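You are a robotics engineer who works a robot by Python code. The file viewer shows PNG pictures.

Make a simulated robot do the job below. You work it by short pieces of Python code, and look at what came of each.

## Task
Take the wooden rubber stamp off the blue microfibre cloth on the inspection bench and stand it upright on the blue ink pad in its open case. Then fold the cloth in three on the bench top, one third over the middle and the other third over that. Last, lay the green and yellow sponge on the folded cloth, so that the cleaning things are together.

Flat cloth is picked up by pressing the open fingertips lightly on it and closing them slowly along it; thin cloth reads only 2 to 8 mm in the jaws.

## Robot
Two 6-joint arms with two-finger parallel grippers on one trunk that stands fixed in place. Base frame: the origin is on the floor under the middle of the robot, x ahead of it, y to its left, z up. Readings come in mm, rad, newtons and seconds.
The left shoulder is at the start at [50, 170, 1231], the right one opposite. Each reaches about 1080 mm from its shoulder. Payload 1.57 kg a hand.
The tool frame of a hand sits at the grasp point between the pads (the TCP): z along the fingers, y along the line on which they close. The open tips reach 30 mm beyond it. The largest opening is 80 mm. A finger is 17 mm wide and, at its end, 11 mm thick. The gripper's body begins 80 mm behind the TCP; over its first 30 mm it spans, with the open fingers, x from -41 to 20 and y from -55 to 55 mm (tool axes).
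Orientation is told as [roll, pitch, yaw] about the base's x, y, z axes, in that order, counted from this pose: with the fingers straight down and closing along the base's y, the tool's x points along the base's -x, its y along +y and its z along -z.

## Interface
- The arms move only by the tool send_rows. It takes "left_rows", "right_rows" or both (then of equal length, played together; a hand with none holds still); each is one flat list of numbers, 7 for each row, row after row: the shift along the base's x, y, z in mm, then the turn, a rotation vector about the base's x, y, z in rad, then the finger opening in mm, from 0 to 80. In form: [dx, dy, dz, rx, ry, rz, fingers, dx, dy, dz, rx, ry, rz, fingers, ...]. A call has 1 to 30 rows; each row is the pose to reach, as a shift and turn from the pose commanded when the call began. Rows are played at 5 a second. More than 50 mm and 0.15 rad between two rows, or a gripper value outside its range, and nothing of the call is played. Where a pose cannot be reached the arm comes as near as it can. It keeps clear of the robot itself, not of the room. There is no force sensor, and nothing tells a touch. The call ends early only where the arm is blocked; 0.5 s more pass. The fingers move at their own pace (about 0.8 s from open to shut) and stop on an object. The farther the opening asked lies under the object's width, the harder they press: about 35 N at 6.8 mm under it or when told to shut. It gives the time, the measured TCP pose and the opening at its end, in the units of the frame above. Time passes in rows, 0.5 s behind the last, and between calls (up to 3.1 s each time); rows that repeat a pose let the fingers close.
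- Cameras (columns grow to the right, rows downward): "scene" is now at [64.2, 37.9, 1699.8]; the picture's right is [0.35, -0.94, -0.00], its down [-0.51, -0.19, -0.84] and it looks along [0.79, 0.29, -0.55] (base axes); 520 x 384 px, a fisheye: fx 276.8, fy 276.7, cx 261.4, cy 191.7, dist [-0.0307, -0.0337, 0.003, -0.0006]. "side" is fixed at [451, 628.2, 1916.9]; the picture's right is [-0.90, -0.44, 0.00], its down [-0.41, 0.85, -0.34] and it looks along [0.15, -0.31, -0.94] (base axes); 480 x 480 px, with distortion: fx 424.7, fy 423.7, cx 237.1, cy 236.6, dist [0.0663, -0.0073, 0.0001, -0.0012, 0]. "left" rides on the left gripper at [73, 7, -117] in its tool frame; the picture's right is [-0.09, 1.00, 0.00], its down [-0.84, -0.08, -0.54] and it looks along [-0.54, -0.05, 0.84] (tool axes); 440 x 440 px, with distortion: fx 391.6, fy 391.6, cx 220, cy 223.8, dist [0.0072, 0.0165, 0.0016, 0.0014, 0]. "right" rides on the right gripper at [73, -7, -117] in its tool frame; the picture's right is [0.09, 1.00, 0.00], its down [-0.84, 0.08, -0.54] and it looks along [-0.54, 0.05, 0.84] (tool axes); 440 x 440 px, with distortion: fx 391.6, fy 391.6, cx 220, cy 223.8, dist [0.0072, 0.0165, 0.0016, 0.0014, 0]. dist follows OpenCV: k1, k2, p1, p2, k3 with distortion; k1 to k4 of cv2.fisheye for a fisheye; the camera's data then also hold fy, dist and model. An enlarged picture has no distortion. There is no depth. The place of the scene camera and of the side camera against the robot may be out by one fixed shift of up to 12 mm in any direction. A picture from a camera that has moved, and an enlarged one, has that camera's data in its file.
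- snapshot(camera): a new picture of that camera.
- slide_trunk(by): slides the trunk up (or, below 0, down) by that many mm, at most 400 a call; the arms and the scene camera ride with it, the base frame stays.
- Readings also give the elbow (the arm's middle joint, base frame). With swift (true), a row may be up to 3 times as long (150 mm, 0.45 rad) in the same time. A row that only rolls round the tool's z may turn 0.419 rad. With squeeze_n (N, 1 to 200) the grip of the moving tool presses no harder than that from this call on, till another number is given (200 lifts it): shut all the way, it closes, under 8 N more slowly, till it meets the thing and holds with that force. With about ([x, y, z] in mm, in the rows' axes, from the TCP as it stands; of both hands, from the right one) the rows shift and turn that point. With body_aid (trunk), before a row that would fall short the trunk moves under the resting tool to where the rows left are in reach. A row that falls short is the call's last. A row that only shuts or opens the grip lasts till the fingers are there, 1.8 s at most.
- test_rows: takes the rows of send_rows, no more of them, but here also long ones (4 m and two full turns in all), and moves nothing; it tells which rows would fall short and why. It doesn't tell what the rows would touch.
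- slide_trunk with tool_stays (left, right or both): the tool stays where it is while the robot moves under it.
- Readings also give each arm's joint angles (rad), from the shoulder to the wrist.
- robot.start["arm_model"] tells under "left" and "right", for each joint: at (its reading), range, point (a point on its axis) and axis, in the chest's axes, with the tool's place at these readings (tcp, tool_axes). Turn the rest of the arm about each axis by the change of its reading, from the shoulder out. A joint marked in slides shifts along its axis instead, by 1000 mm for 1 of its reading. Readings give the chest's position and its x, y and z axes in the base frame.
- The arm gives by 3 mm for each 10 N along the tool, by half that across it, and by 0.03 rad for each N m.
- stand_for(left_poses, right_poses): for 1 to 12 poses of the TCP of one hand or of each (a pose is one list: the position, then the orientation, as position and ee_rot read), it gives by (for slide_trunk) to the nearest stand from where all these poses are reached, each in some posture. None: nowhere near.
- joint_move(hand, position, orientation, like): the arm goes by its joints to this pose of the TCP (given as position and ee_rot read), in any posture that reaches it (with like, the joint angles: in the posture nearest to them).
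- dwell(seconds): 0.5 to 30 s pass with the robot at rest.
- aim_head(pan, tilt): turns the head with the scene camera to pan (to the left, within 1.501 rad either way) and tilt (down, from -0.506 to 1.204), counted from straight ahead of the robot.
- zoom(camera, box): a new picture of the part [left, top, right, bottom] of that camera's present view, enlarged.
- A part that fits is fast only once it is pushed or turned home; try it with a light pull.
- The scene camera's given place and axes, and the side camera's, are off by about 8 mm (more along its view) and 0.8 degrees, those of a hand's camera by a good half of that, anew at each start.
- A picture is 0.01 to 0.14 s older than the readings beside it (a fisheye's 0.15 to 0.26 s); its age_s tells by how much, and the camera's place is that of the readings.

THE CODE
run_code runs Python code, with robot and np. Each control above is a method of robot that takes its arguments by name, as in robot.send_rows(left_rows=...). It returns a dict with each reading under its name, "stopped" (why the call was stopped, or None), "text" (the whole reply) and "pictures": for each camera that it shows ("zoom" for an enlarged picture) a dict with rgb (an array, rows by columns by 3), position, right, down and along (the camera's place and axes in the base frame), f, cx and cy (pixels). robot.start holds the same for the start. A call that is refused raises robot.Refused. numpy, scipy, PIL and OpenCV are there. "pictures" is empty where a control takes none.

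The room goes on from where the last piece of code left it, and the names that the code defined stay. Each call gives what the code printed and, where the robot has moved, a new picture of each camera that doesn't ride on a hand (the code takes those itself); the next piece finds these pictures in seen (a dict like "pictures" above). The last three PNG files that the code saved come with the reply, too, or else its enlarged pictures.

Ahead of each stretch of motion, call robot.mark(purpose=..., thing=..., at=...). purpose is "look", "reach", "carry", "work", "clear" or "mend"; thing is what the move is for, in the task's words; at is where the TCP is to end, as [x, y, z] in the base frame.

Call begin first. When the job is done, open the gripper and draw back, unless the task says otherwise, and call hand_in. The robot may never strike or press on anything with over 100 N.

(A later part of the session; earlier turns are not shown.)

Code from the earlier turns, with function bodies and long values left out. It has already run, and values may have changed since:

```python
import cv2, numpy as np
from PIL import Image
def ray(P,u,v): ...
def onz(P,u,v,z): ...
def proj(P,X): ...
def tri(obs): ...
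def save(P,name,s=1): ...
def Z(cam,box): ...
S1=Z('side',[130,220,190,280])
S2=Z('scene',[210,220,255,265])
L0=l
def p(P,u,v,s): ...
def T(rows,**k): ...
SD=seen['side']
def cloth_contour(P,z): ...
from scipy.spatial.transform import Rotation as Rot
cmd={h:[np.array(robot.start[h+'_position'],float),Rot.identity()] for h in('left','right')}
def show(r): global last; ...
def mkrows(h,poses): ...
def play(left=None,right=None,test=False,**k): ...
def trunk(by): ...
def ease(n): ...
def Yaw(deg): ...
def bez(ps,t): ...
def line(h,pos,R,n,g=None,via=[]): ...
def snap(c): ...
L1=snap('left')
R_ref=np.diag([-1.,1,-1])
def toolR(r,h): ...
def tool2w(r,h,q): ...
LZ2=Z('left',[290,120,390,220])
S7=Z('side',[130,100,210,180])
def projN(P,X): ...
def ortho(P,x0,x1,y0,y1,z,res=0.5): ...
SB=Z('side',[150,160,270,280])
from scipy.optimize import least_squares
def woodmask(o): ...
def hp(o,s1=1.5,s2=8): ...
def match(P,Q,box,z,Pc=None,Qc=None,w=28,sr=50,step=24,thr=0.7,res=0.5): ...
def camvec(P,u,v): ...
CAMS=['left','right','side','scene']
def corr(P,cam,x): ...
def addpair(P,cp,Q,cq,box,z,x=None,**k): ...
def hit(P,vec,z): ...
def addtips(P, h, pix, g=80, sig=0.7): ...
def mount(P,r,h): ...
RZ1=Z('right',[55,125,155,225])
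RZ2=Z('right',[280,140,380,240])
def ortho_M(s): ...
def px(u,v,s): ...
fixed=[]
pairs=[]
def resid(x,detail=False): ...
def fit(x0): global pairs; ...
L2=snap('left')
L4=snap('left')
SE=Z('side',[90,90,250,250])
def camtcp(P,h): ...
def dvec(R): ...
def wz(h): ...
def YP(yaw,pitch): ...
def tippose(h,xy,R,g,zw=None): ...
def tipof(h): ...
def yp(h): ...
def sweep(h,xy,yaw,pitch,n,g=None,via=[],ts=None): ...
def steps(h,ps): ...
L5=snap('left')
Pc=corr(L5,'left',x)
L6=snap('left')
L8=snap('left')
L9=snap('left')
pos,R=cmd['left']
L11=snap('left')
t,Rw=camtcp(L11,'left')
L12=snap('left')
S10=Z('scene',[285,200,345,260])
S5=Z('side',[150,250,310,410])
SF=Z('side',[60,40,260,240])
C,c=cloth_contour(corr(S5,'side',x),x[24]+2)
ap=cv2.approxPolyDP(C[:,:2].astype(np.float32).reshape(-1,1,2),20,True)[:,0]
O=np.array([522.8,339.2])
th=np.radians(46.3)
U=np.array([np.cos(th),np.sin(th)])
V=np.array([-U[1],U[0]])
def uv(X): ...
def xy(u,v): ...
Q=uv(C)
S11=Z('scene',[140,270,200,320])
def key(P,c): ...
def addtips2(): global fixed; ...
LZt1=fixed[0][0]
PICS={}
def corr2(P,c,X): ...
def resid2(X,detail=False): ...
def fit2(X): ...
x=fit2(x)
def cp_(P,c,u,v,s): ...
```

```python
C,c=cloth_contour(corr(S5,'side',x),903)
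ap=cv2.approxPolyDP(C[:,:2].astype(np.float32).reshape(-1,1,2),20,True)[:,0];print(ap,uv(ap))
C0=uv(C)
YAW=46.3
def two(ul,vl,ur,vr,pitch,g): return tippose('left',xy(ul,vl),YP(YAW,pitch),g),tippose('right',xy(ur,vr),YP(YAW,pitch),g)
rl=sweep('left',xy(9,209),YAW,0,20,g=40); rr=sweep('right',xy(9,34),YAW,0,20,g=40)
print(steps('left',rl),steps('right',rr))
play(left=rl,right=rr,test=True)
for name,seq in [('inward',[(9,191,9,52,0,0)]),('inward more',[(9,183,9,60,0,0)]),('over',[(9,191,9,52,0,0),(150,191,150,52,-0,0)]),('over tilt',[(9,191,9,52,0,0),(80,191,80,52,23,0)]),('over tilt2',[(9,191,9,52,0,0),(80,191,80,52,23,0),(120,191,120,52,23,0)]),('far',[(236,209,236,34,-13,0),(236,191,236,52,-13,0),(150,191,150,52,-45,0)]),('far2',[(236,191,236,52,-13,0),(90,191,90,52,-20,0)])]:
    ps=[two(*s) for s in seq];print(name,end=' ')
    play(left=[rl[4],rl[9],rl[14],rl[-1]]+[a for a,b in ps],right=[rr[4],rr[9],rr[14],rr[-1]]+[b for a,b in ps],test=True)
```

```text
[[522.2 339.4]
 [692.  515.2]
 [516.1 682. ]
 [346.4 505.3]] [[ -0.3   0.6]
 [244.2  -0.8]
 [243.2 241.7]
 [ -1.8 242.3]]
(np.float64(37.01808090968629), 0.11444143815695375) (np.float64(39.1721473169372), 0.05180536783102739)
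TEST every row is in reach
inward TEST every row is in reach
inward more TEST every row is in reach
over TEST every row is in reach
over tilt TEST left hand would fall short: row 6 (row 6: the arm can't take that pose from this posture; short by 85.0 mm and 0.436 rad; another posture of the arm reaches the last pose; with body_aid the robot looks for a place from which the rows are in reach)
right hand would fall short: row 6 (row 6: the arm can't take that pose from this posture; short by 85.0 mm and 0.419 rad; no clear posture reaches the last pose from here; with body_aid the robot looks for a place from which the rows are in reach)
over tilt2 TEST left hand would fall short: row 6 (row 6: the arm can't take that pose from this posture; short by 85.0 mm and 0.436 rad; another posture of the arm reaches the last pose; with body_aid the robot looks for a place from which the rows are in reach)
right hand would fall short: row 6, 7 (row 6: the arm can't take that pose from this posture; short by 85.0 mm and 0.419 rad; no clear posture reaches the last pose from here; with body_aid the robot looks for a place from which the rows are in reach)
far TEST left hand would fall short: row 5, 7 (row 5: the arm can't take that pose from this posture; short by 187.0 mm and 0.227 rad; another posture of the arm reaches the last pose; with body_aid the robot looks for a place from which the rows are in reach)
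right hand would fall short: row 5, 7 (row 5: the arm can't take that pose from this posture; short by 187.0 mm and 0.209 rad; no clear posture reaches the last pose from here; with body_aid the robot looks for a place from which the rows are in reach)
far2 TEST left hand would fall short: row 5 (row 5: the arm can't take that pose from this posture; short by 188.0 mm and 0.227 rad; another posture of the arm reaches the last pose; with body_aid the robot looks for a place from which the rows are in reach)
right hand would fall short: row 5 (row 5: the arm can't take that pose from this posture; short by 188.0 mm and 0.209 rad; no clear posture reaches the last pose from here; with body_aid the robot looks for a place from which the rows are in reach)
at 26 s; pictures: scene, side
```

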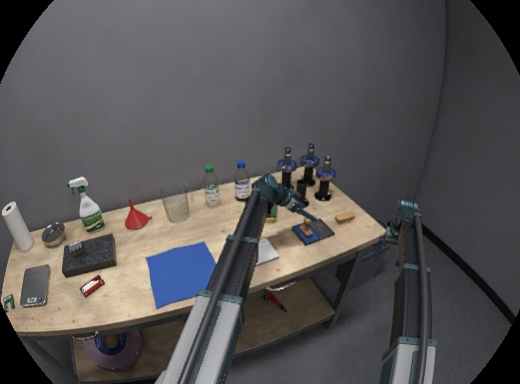

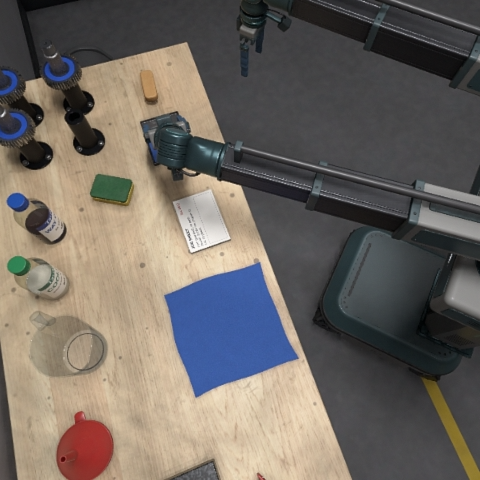

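```python
gs=[max(40,72-4*i) for i in range(1,21)]
gr=[max(40,80-4*i) for i in range(1,21)]
rl=[(a,b,72 if i<4 else gs[i-4]) for i,(a,b,_) in enumerate(rl)]
rr=[(a,b,80 if i<4 else gr[i-4]) for i,(a,b,_) in enumerate(rr)]
print([q[2] for q in rl],[q[2] for q in rr])
robot.mark(purpose='reach',thing='blue microfibre cloth',at=[*xy(9,209),931])
r=play(left=rl,right=rr)
L13=snap('left');R13=snap('right');save(L13,'l.png',2);save(R13,'r.png',2)
for P,h in((L13,'left'),(R13,'right')):
    t,Rw=camtcp(P,h);print(h,'tip',uv(t+30*Rw[:,2]),(t+30*Rw[:,2])[2])
```

```text
[72, 72, 72, 72, 68, 64, 60, 56, 52, 48, 44, 40, 40, 40, 40, 40, 40, 40, 40, 40] [80, 80, 80, 80, 76, 72, 68, 64, 60, 56, 52, 48, 44, 40, 40, 40, 40, 40, 40, 40]
t 29.8 stopped None chest [0.0, 1.6, 1191.3]
  left [391.8, 481.7, 970.8] [0.001, -0.022, 0.765] grip 39.9 q [0.738, 0.0, 0.026, 0.03, 0.0, -1.548, 0.026] | cmd [377.9 490.1 971. ]
  right [518.1, 345.1, 970.6] [0.001, 0.0, 0.769] grip 40.5 q [-0.833, 0.0, 0.155, 0.14, 0.0, -1.569, 0.061] | cmd [504.4 369.2 969.5]
!! time_s: 29.8
left_position: [391.8, 481.7, 970.8]
left_ee_rot: [0.001, -0.022, 0.765]
left_grip_width: 39.9
left_joint angles: [0.738, 0.0, 0.026, 0.03, 0.0, -1.548, 0.026]
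left_elbow: [312.9, 410.6, 1189.3]
right_position: [518.1, 345.1, 970.6]
right_ee_rot: [0.001, 0.0, 0.769]
right_grip_width: 40.5
right_joint angles: [-0.833, 0.0, 0.155, 0.14, 0.0, -1.569, 0.061]
right_elbow: [452.1, 268.5, 1188.0]
right hand out of reach, approached as far as the arm can: row 19 (row 19: the arm can't take that pose from this posture; short by 11.0 mm and 0.017 rad)
left joints allow a turn about the tool's z of: [2.967, -2.967]
right joints allow a turn about the tool's z of: [2.793, -2.967]
trunk travel left (down, up): [-697.0, 273.0]
chest position: [0.0, 1.6, 1191.3]
chest axes: [[1.0, -0.0001, -0.0009], [0.0001, 1.0, -0.0011], [0.0009, 0.0011, 1.0]]
head pan, tilt: [0.358, 0.574]
left tip [ 13.6 193. ] 942.6580222177242
right tip [1.9 5.1] 940.3900042156611
at 30 s; pictures: scene, side, l.png, r.png
```

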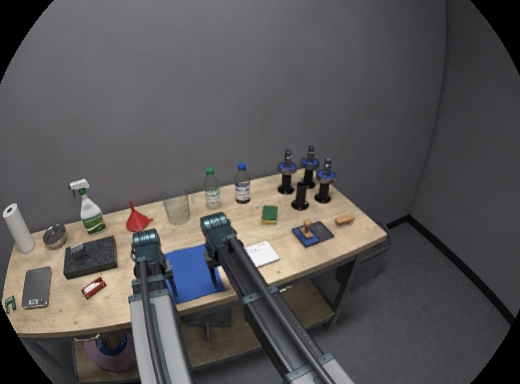

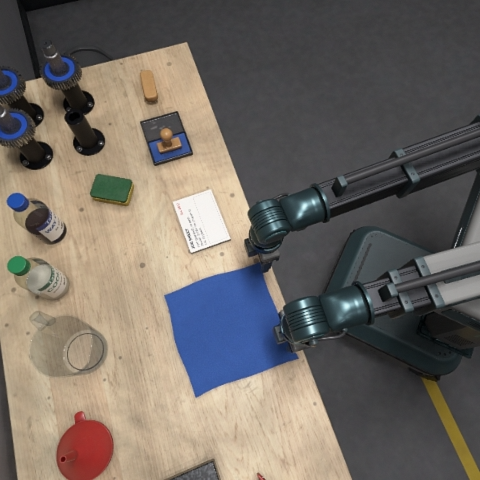

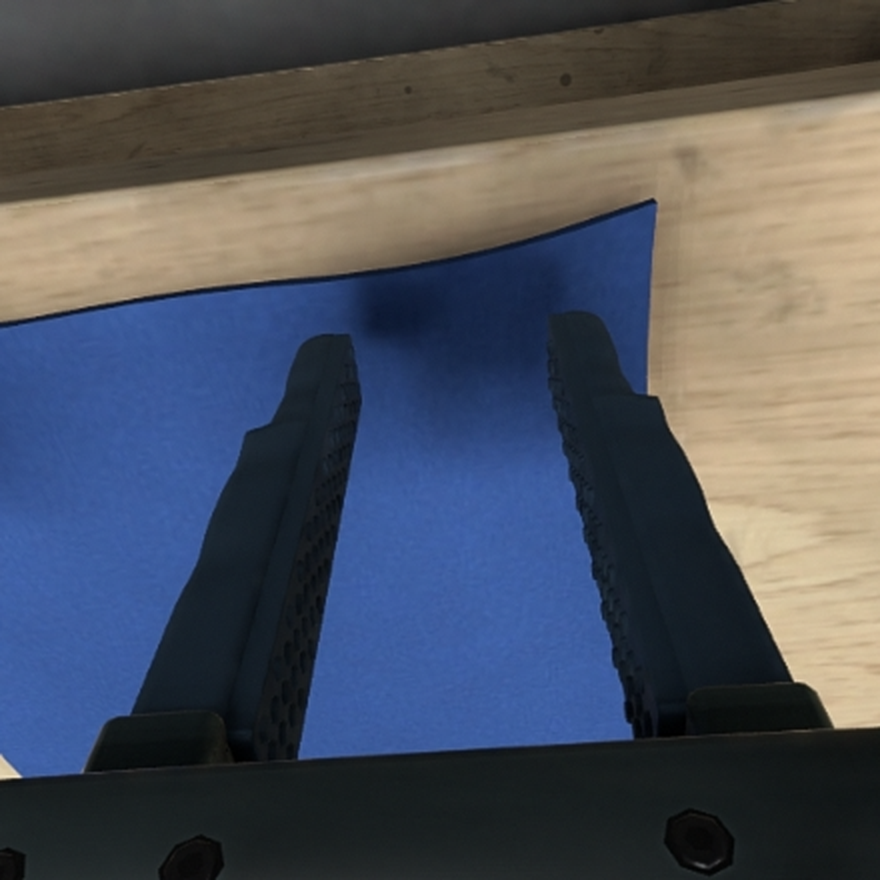

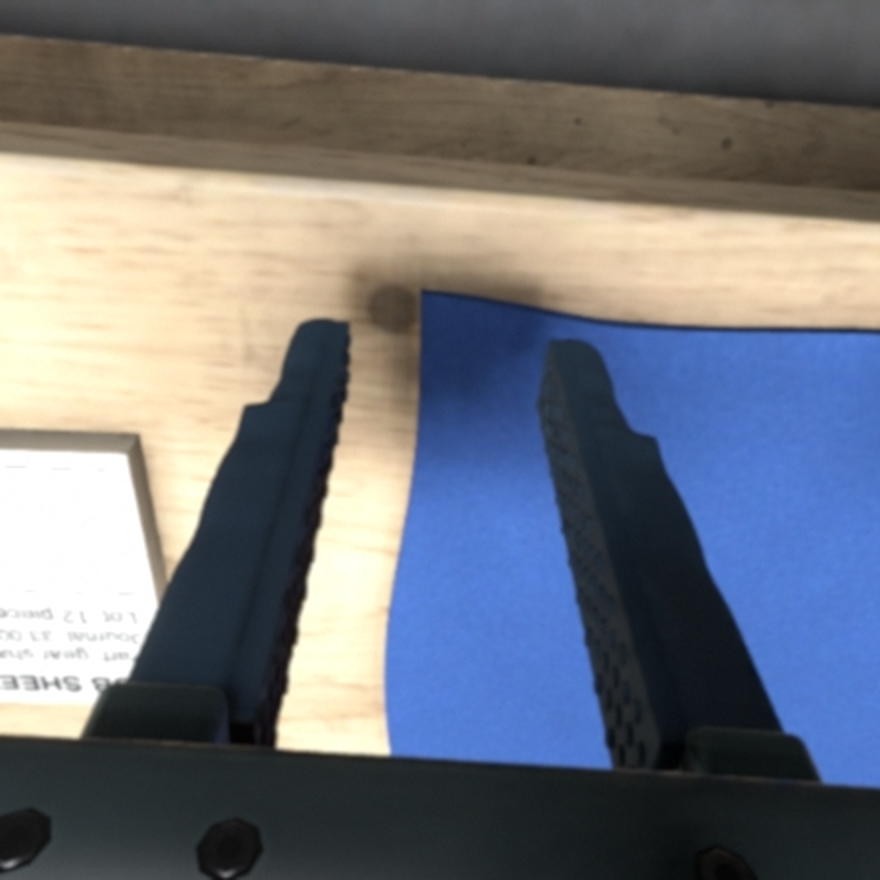

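```python
zl=wz('left');zr=wz('right')
print('row19',rl[18][0],rl[18][1].as_euler('xyz')*1000,rr[18][0],rr[18][1].as_euler('xyz')*1000)
cmd['left']=[rl[18][0].copy(),rl[18][1]]
cmd['right']=[np.array([518.3,344.5,zr-220]),Yaw(np.degrees(0.769))]
def tst(l=None,r=None,n=6,pitch=0,lab=''):
    a=sweep('left',xy(*l),YAW,pitch,n) if l else None
    b=sweep('right',xy(*r),YAW,pitch,n) if r else None
    print(lab,l,r,pitch,end=' ');return play(left=a,right=b,test=True)
tst(r=(9,10));tst(r=(9,20));tst(r=(9,34))
tst(l=(9,209),r=(9,34));tst(l=(9,209),r=(9,20));tst(l=(9,230),r=(9,34));tst(l=(9,300),r=(9,34))
tst(l=(9,180));tst(l=(9,160));tst(l=(9,130))
tst(r=(100,10));tst(r=(100,34))
```

```text
row19 [391.5 480.3 971.1] [  0.  -23.1 763.6] [512.5 354.1 969.5] [  0.    0.  785.4]
 None (9, 10) 0 TEST every row is in reach
 None (9, 20) 0 TEST every row is in reach
 None (9, 34) 0 TEST every row is in reach
 (9, 209) (9, 34) 0 TEST every row is in reach
 (9, 209) (9, 20) 0 TEST every row is in reach
 (9, 230) (9, 34) 0 TEST every row is in reach
 (9, 300) (9, 34) 0 TEST every row is in reach
 (9, 180) None 0 TEST every row is in reach
 (9, 160) None 0 TEST every row is in reach
 (9, 130) None 0 TEST every row is in reach
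 None (100, 10) 0 TEST every row is in reach
 None (100, 34) 0 TEST every row is in reach
at 30 s; pictures: scene, side
```

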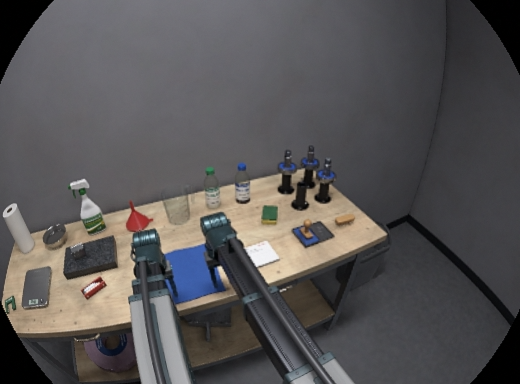

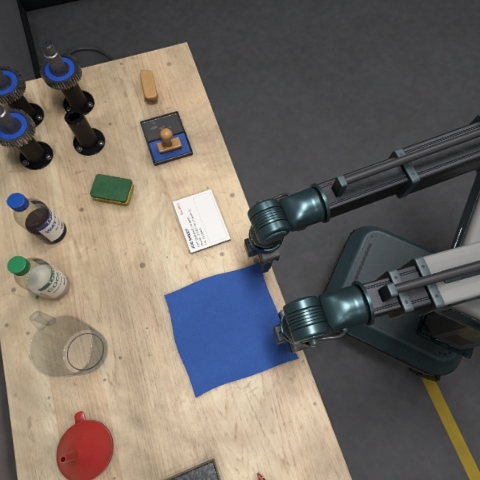

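```python
def ok(**a): return 'every row' in robot.test_rows(**a)['text']
for h in('left','right'):
    print(h,[(dz,ok(**{h+'_rows':[0,0,dz,0,0,0,40]})) for dz in (-4,-3,-2.5,-2,-1.5,-1,-.5,0,.5,1,1.5,2,2.5,3,4)])
# does the dry test see the other hand at all?
tst(l=(9,100));tst(l=(9,60));tst(l=(9,20))
tst(r=(9,60));tst(r=(9,80));tst(r=(9,110));tst(r=(9,150))
```

```text
left [(-4, False), (-3, True), (-2.5, True), (-2, True), (-1.5, True), (-1, True), (-0.5, True), (0, True), (0.5, True), (1, True), (1.5, True), (2, True), (2.5, True), (3, False), (4, False)]
right [(-4, False), (-3, True), (-2.5, True), (-2, True), (-1.5, True), (-1, True), (-0.5, True), (0, True), (0.5, True), (1, True), (1.5, True), (2, True), (2.5, False), (3, False), (4, False)]
 (9, 100) None 0 TEST every row is in reach
 (9, 60) None 0 TEST left hand would fall short: row 5, 6 (row 5: the arm would meet the other arm; short by 3.0 mm and 0.0 rad; no clear posture reaches the last pose from here; with body_aid the robot looks for a place from which the rows are in reach)
 (9, 20) None 0 TEST left hand would fall short: row 4, 5, 6 (row 4: the arm would meet the other arm; short by 8.0 mm and 0.0 rad; no clear posture reaches the last pose from here; with body_aid the robot looks for a place from which the rows are in reach)
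 None (9, 60) 0 TEST every row is in reach
 None (9, 80) 0 TEST every row is in reach
 None (9, 110) 0 TEST every row is in reach
 None (9, 150) 0 TEST right hand would fall short: row 5, 6 (row 5: the arm would meet the other arm; short by 17.0 mm and 0.0 rad; no clear posture reaches the last pose from here; with body_aid the robot looks for a place from which the rows are in reach)
at 30 s; pictures: scene, side
```

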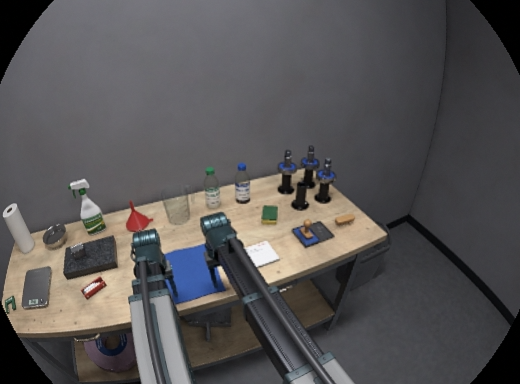

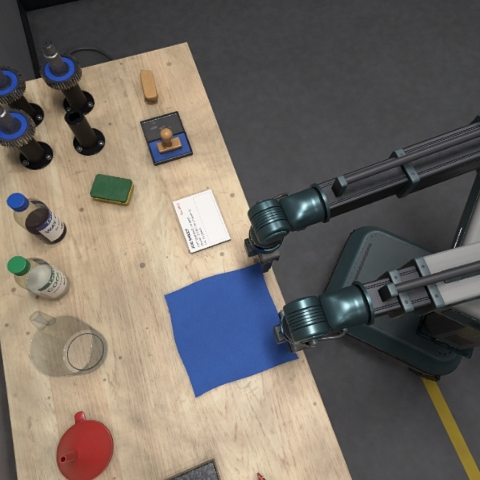

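```python
SG=Z('side',[150,230,330,410])
addpair(L13,'left',S5,'side',(280,620,330,720),900,x=x,sr=12,w=20,step=14)
addpair(R13,'right',S5,'side',(430,760,230,520),900,x=x,sr=12,w=20,step=14)
addpair(R13,'right',SB,'side',(430,760,230,520),900,x=x,sr=12,w=20,step=14)
x=fit2(x)
def truetip(P,h):
    Pc=corr2(P,h,x);P0=corr(P,h,x)
    # move the nominal tool by the picture's own fitted error
    t,Rw=camtcp(P,h);tp=t+30*Rw[:,2]
    M0=np.array([P0['right'],P0['down'],P0['along']]).T;M1=np.array([Pc['right'],Pc['down'],Pc['along']]).T
    return Pc['position']+M1@M0.T@(tp-P0['position'])
for P,h in((L13,'left'),(R13,'right')):
    tp=truetip(P,h);print(h,uv(tp),tp[2],'above bench',tp[2]-x[24])
print('NL',uv(onz(*cp_(L13,'left',656,203,2),903)),'NR',uv(onz(*cp_(R13,'right',422,292,2),903)))
LZ=Z('left',[140,70,340,170]);save(LZ,'a.png',3)
import matplotlib;matplotlib.use('Agg');import matplotlib.pyplot as plt
fig,ax=plt.subplots(2,1,figsize=(14,8))
im=np.array(LZ['rgb']).astype(float);bl=im[...,0]
Pc=corr2(LZ,'left',x);pts=[]
for u in range(2,400):
    col=bl[:,u];j=np.where(col<70)[0]
    j=[k for k in j if k>20 and im[k,u,2]>im[k,u,0]]
    if not j:continue
    j=j[0];hi=col[j-5];lo=col[j+1];sub=j-5+np.clip((col[j-5:j+2]-lo)/(hi-lo),0,1).sum()
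    pts.append(uv(onz(Pc,u,sub,900.5)))
pts=np.array(pts);ax[0].plot(pts[:,1],pts[:,0],'.')
from scipy.ndimage import gaussian_filter1d as gf
ax[1].plot(pts[:,1],gf(pts[:,0],5,order=1)/gf(pts[:,1],5,order=1));ax[1].set_ylim(-.3,.1);fig.savefig('b.png')
```

```text
left side 43
right side 0
right side 28
left side 33 rms 0.17 | left scene 41 rms 0.2 | side scene 45 rms 0.06 | left side 41 rms 0.21 | left scene 13 rms 0.4 | side scene 46 rms 0.15 | right side 3 rms 0.21 | left side 22 rms 0.07 | left left 29 rms 0.14 | left side 44 rms 0.08 | left side 68 rms 0.11 | left left 17 rms 0.26 | left side 23 rms 0.23 | left left 8 rms 0.14 | left side 52 rms 0.11 | left left 14 rms 0.32 | left side 42 rms 0.09 | left side 46 rms 0.08 | left side 43 rms 0.35 | right side 28 rms 0.87 | 
left [ -1.1   0.6  -3.2   0.1 -10.1   5.6] +- [0.2 0.2 0.3 0.8 1.  0.8]
right [-1.6 -1.4 -3.9 -5.4  3.5 -2.3] +- [0.6 0.6 0.5 3.1 3.2 2.4]
side [ 3.5  6.8  2.  -0.8  1.6 -9.4] +- [1.2 1.1 1.1 1.  1.  0.8]
scene [-2.9  6.7 -4.7 -8.5 -3.2 -7.3] +- [1.2 1.  1.1 1.3 1.5 1.2]
bench 900.5096082429462 +- 0.37630512040518876
[array([2.1, 1.7]), array([1.6, 1.2]), array([-2.3,  1.4]), array([-1.3, -5.9]), array([0.7, 1.6]), array([-0.5, -1.2]), array([-0.7,  0.6]), array([-1.9, -0.2])]
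pic err rms [0.3 0.4 0.6 0.8 0.6 1. ]
left [ 13.1 192.4] 942.3316195485761 above bench 41.82201130562987
right [1.6 5.7] 940.6737574256698 above bench 40.16414918272358
NL [ -1.  243.6] NR [ 0.4 -0.3]
Traceback (most recent call last):
  File "code31", line 16, in <module>
    import matplotlib;matplotlib.use('Agg');import matplotlib.pyplot as plt
    ^^^^^^^^^^^^^^^^^
ModuleNotFoundError: No module named 'matplotlib'
at 30 s; pictures: a.png
```

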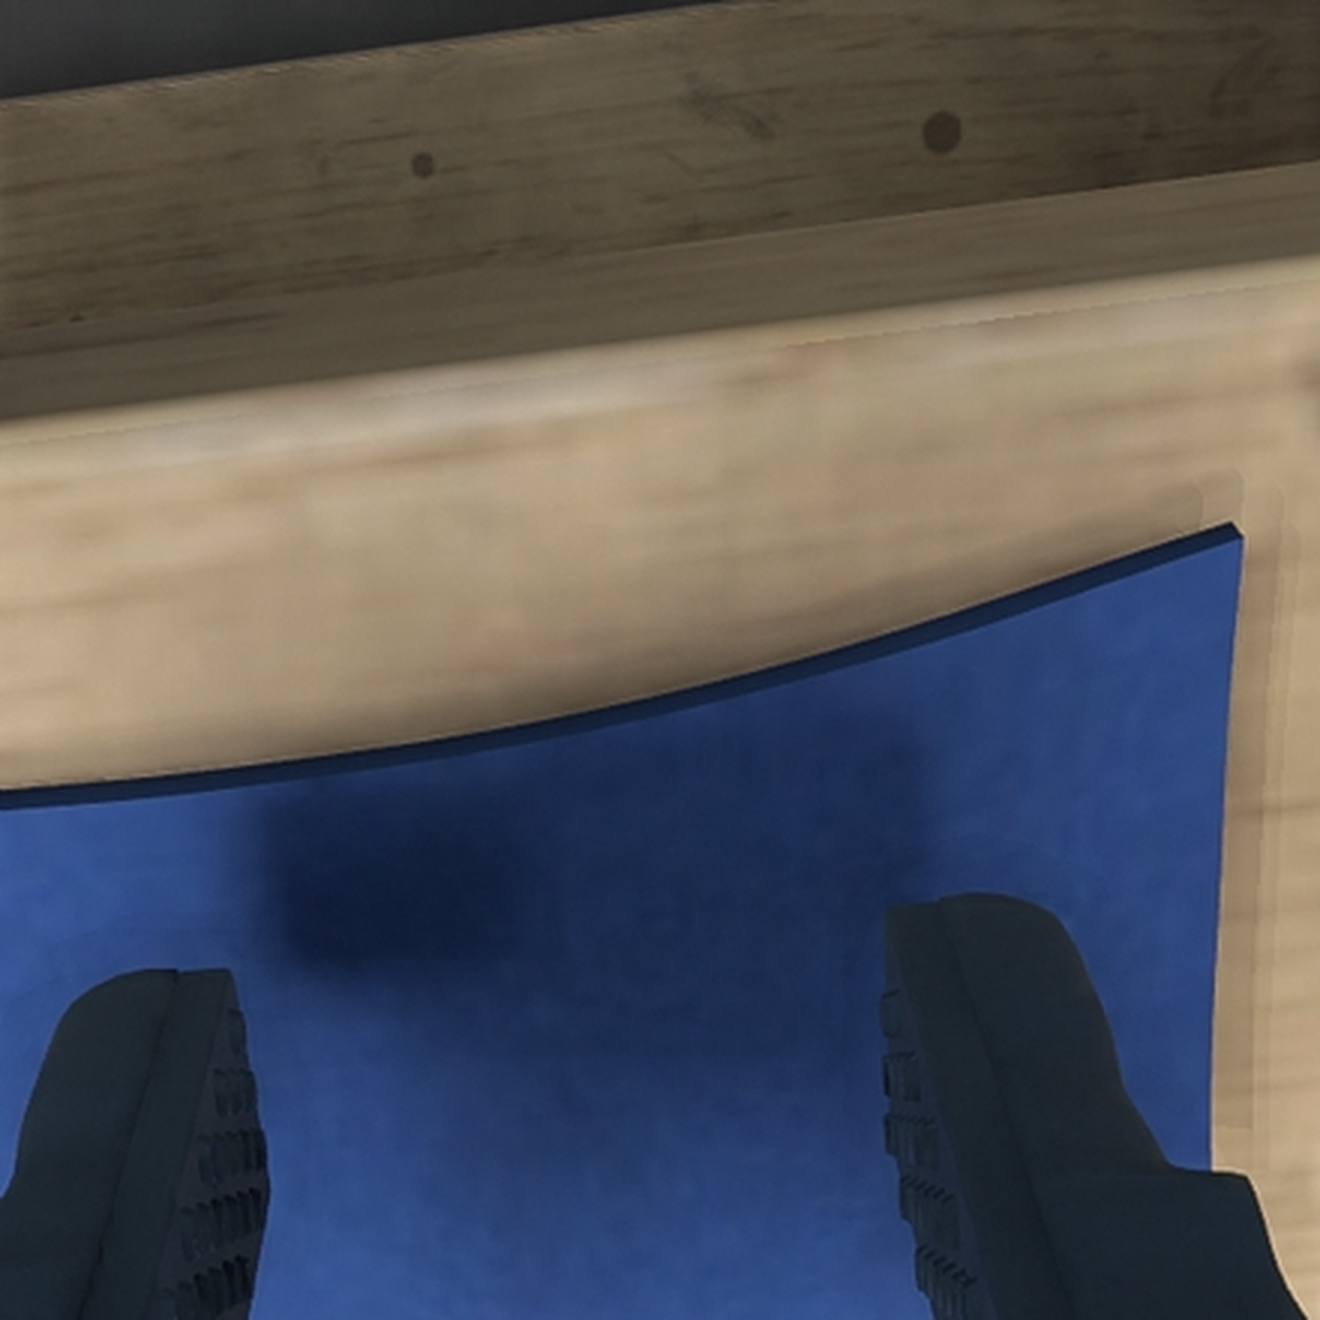

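```python
rl=sweep('left',xy(10.5,213),YAW,0,3,g=44); rr=sweep('right',xy(10.5,30),YAW,0,3,g=44)
robot.mark(purpose='reach',thing='blue microfibre cloth',at=[*xy(10.5,213),931])
r=play(left=rl,right=rr)
L14=snap('left');R14=snap('right');save(L14,'l.png',2);save(R14,'r.png',2)
for P,h in((L14,'left'),(R14,'right')):
    t,Rw=camtcp(P,h);print(h,'tip',uv(t+30*Rw[:,2]),(t+30*Rw[:,2])[2],Rot.from_matrix(Rw@R_ref).as_euler('ZYX',degrees=True))
```

```text
t 30.7 stopped None chest [0.0, 1.9, 1191.3]
  left [377.2, 494.6, 971.1] [-0.001, 0.002, 0.806] grip 43.8 q [0.784, 0.0, 0.028, 0.031, 0.002, -1.571, 0.023] | cmd [376.1 493.9 971. ]
  right [507.9, 369.2, 971.4] [-0.001, 0.003, 0.805] grip 44.4 q [-0.866, 0.0, 0.161, 0.147, -0.002, -1.573, 0.059] | cmd [508.4 367.5 969.5]
left tip [ 11.2 213.5] 941.3704504433823 [46.1 -0.  -0.1]
right tip [11.3 31.9] 940.341431211617 [46.3  0.3 -0.1]
at 31 s; pictures: scene, side, l.png, r.png
```

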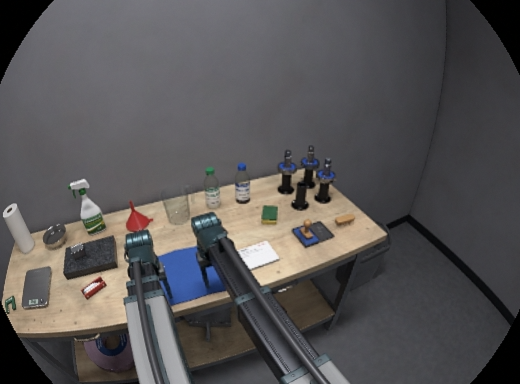

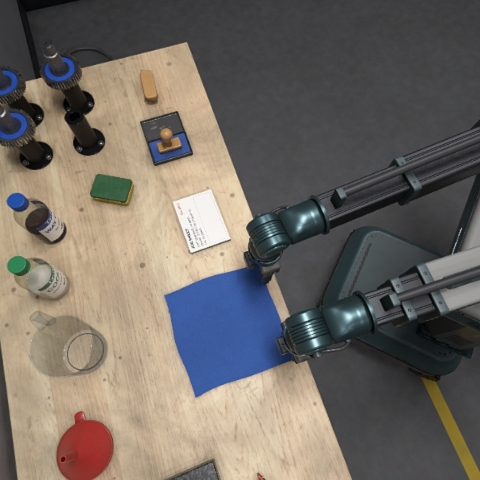

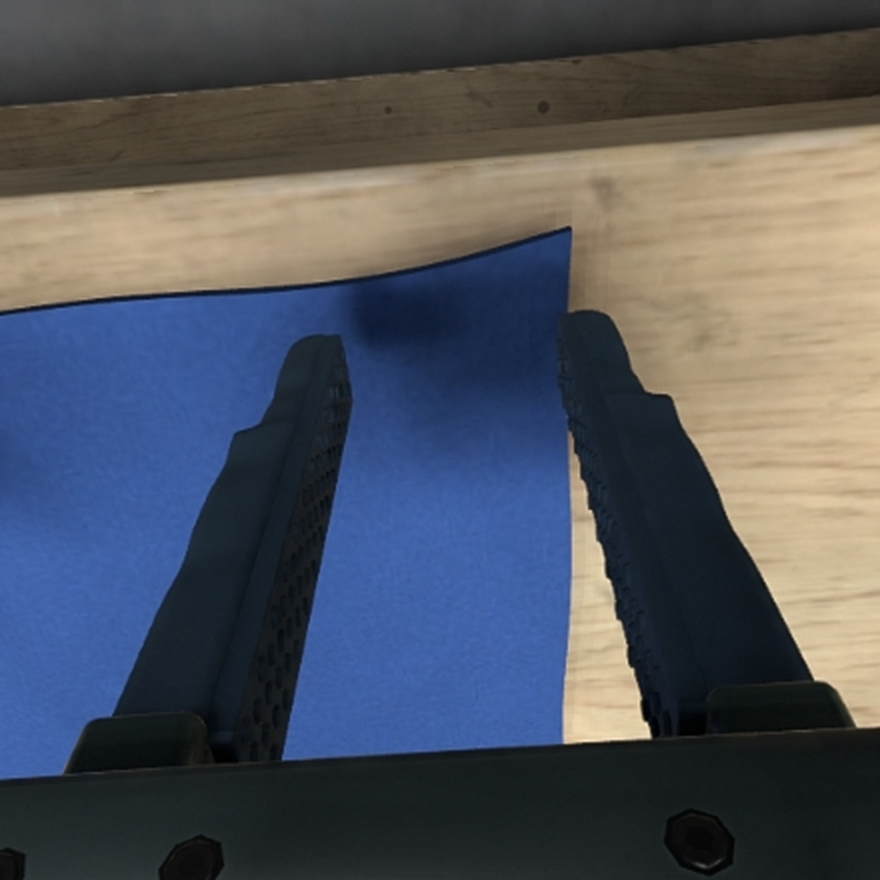

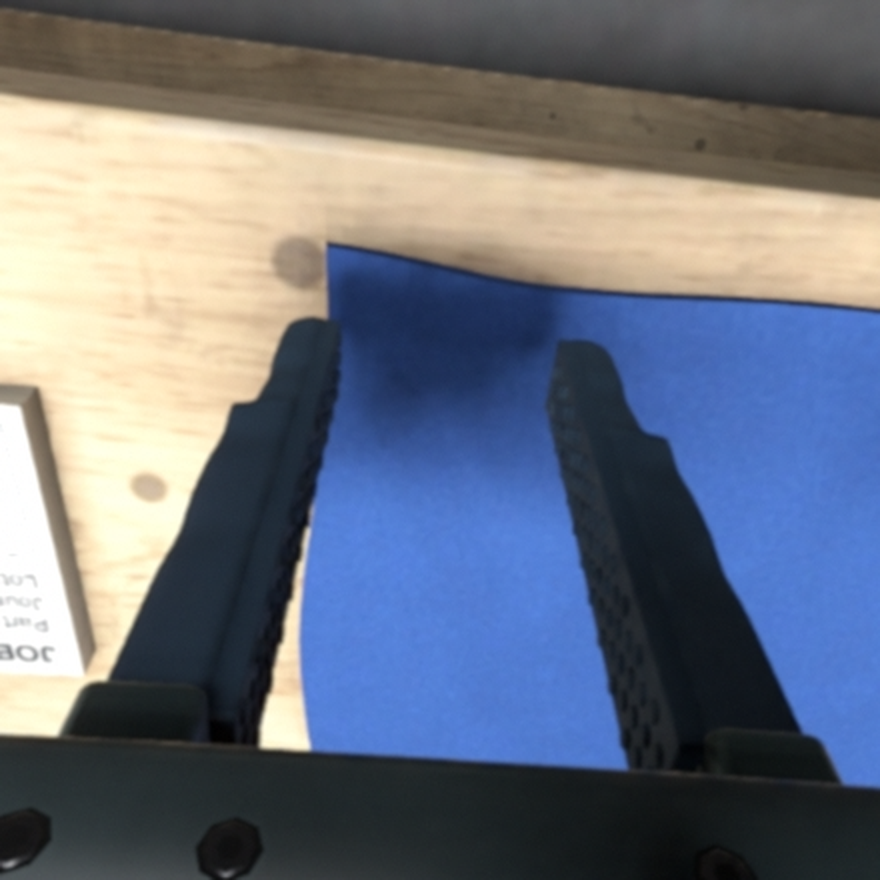

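```python
r=trunk(-40)
print(r['chest axes'])
def tips():
    global Lc,Rc
    Lc=snap('left');Rc=snap('right')
    for P,h in((Lc,'left'),(Rc,'right')):
        t,Rw=camtcp(P,h);print(h,'tip',uv(t+30*Rw[:,2]),round((t+30*Rw[:,2])[2],1),Rot.from_matrix(Rw@R_ref).as_euler('ZYX',degrees=True))
def both(name,box=[120,100,330,310],s=1.6):
    a=Z('right',box);b=Z('left',box)
    Image.fromarray(np.hstack([a['rgb'],b['rgb']]).astype(np.uint8)).resize((int(880*s),int(440*s)),Image.LANCZOS).save(name)
    return b,a
tips();L15,R15=Lc,Rc
both('a.png',[140,110,310,280],2)
save(Z('scene',[140,230,240,330]),'b.png',2)
```

```text
t 31.8 stopped None chest [0.3, 1.0, 1152.6]
  left [376.1, 494.1, 933.1] [-0.001, -0.005, 0.807] grip 43.8 q [0.785, 0.0, 0.028, 0.031, 0.003, -1.566, 0.021] | cmd [376.1 493.9 931. ]
  right [507.8, 368.3, 932.5] [-0.003, -0.002, 0.804] grip 44.4 q [-0.866, 0.0, 0.161, 0.147, 0.0, -1.569, 0.059] | cmd [508.4 367.5 929.5]
[[1.0, -0.0001, 0.0003], [0.0001, 1.0, 0.0001], [-0.0003, -0.0001, 1.0]]
left tip [ 10.1 213.1] 903.7 [46.2 -0.3 -0.2]
right tip [10.7 29.4] 902.4 [46.2 -0.2  0. ]
at 32 s; pictures: scene, side, a.png, b.png
```

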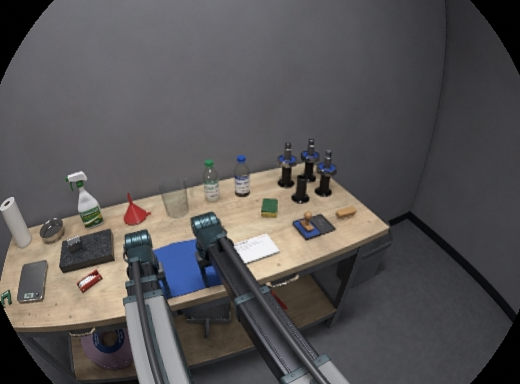

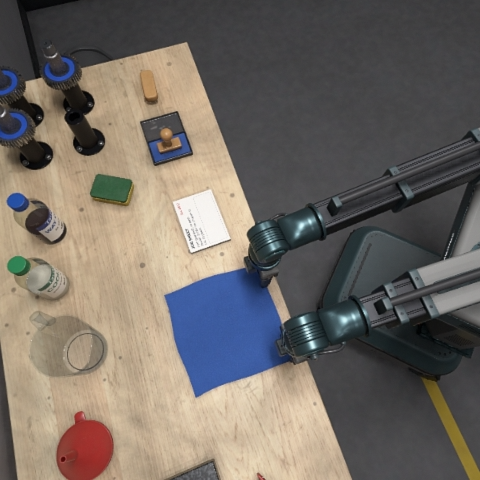

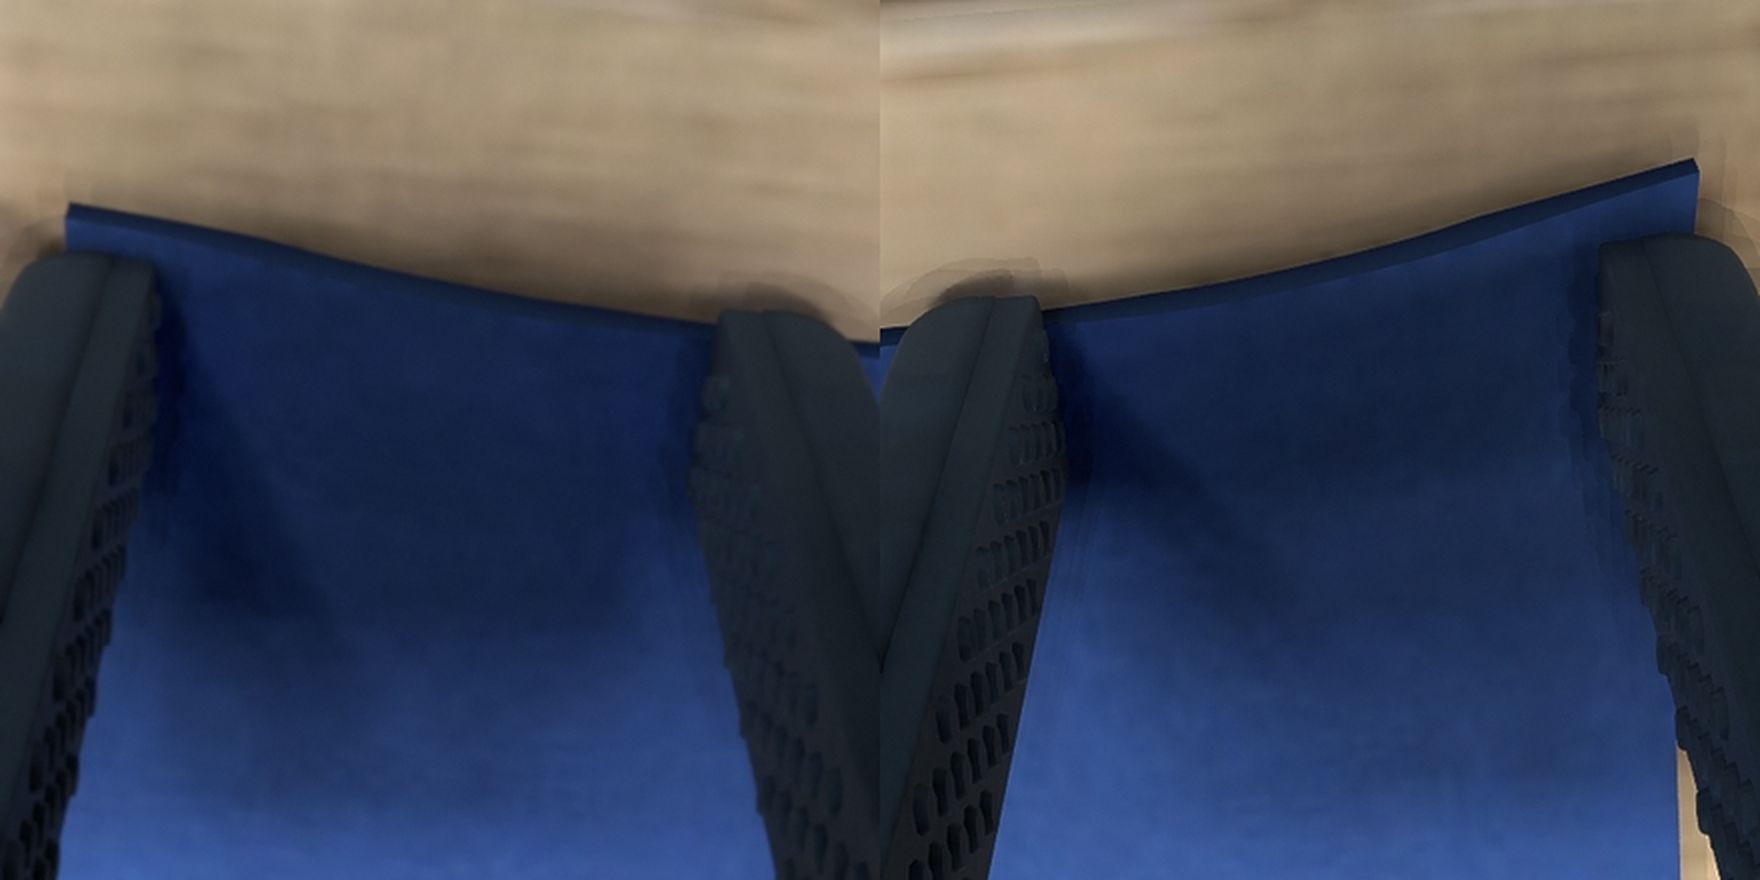

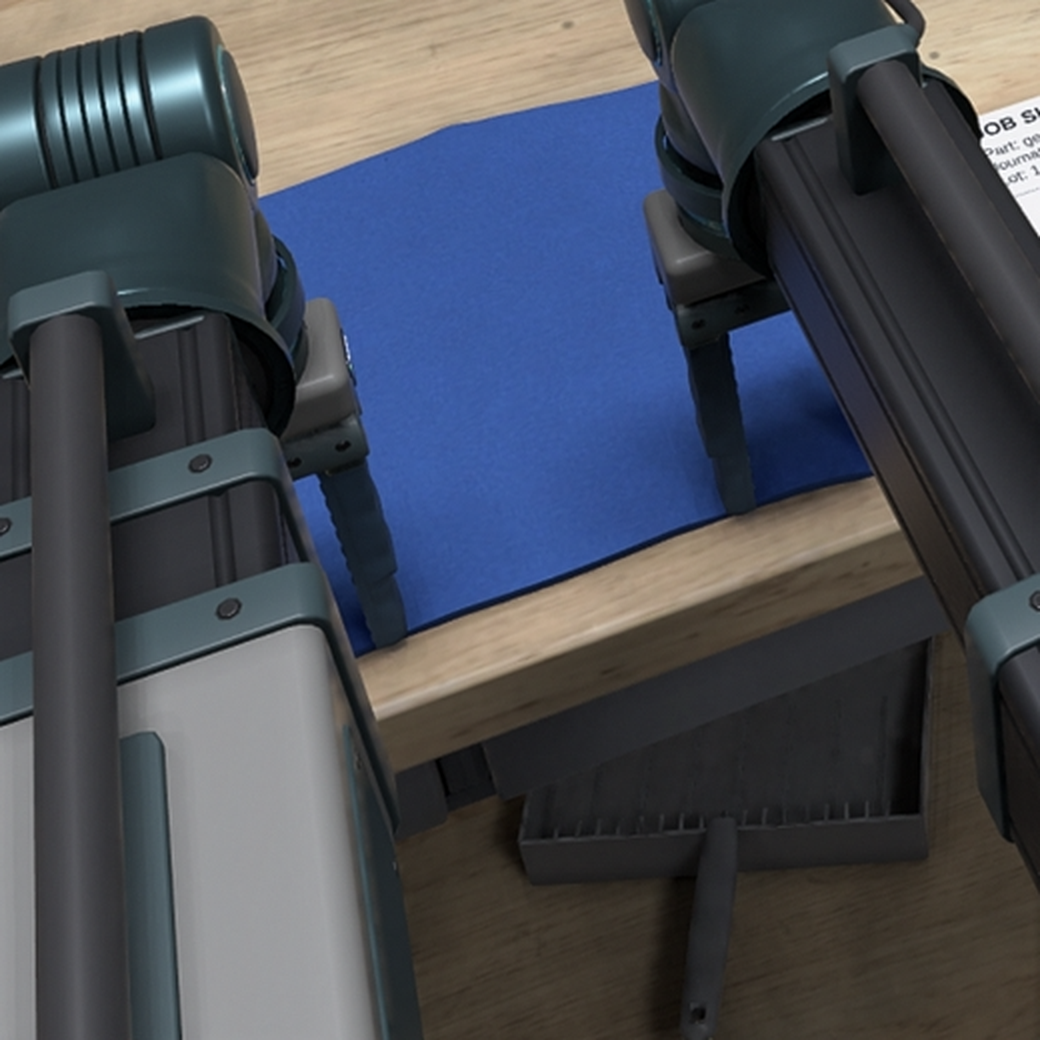

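```python
gs=[40,36,32,28,24,20,16,12,8,4,0,0,0]
Rv=YP(YAW,0)
rl=[tippose('left',xy(10.5,213-min(18,(44-g)/2*0.95)),Rv,g) for g in gs]
rr=[tippose('right',xy(10.5,30+min(18,(44-g)/2*0.95)),Rv,g) for g in gs]
play(left=rl,right=rr,test=True)
robot.mark(purpose='work',thing='blue microfibre cloth',at=[*xy(10.5,195),931])
r=play(left=rl,right=rr)
tips()
both('a.png',[90,80,370,360],2)
save(Z('scene',[140,230,240,330]),'b.png',2)
save(Z('side',[150,240,330,420]),'c.png',2)
```

```text
TEST every row is in reach
t 35.0 stopped None chest [-1.0, 0.7, 1150.8]
  left [388.3, 481.8, 933.8] [-0.001, -0.009, 0.807] grip 4.4 q [0.744, 0.0, 0.028, 0.031, 0.0, -1.562, 0.063] | cmd [389.1 481.5 931. ]
  right [494.6, 379.5, 933.8] [0.004, -0.003, 0.813] grip 4.3 q [-0.89, 0.0, 0.161, 0.147, 0.003, -1.569, 0.077] | cmd [495.4 380.  929.5]
left tip [ 10.8 194.9] 904.6 [46.2 -0.4 -0. ]
right tip [ 9.3 49.7] 902.3 [46.6 -0.1  0.1]
at 35 s; pictures: scene, side, a.png, b.png, c.png
```

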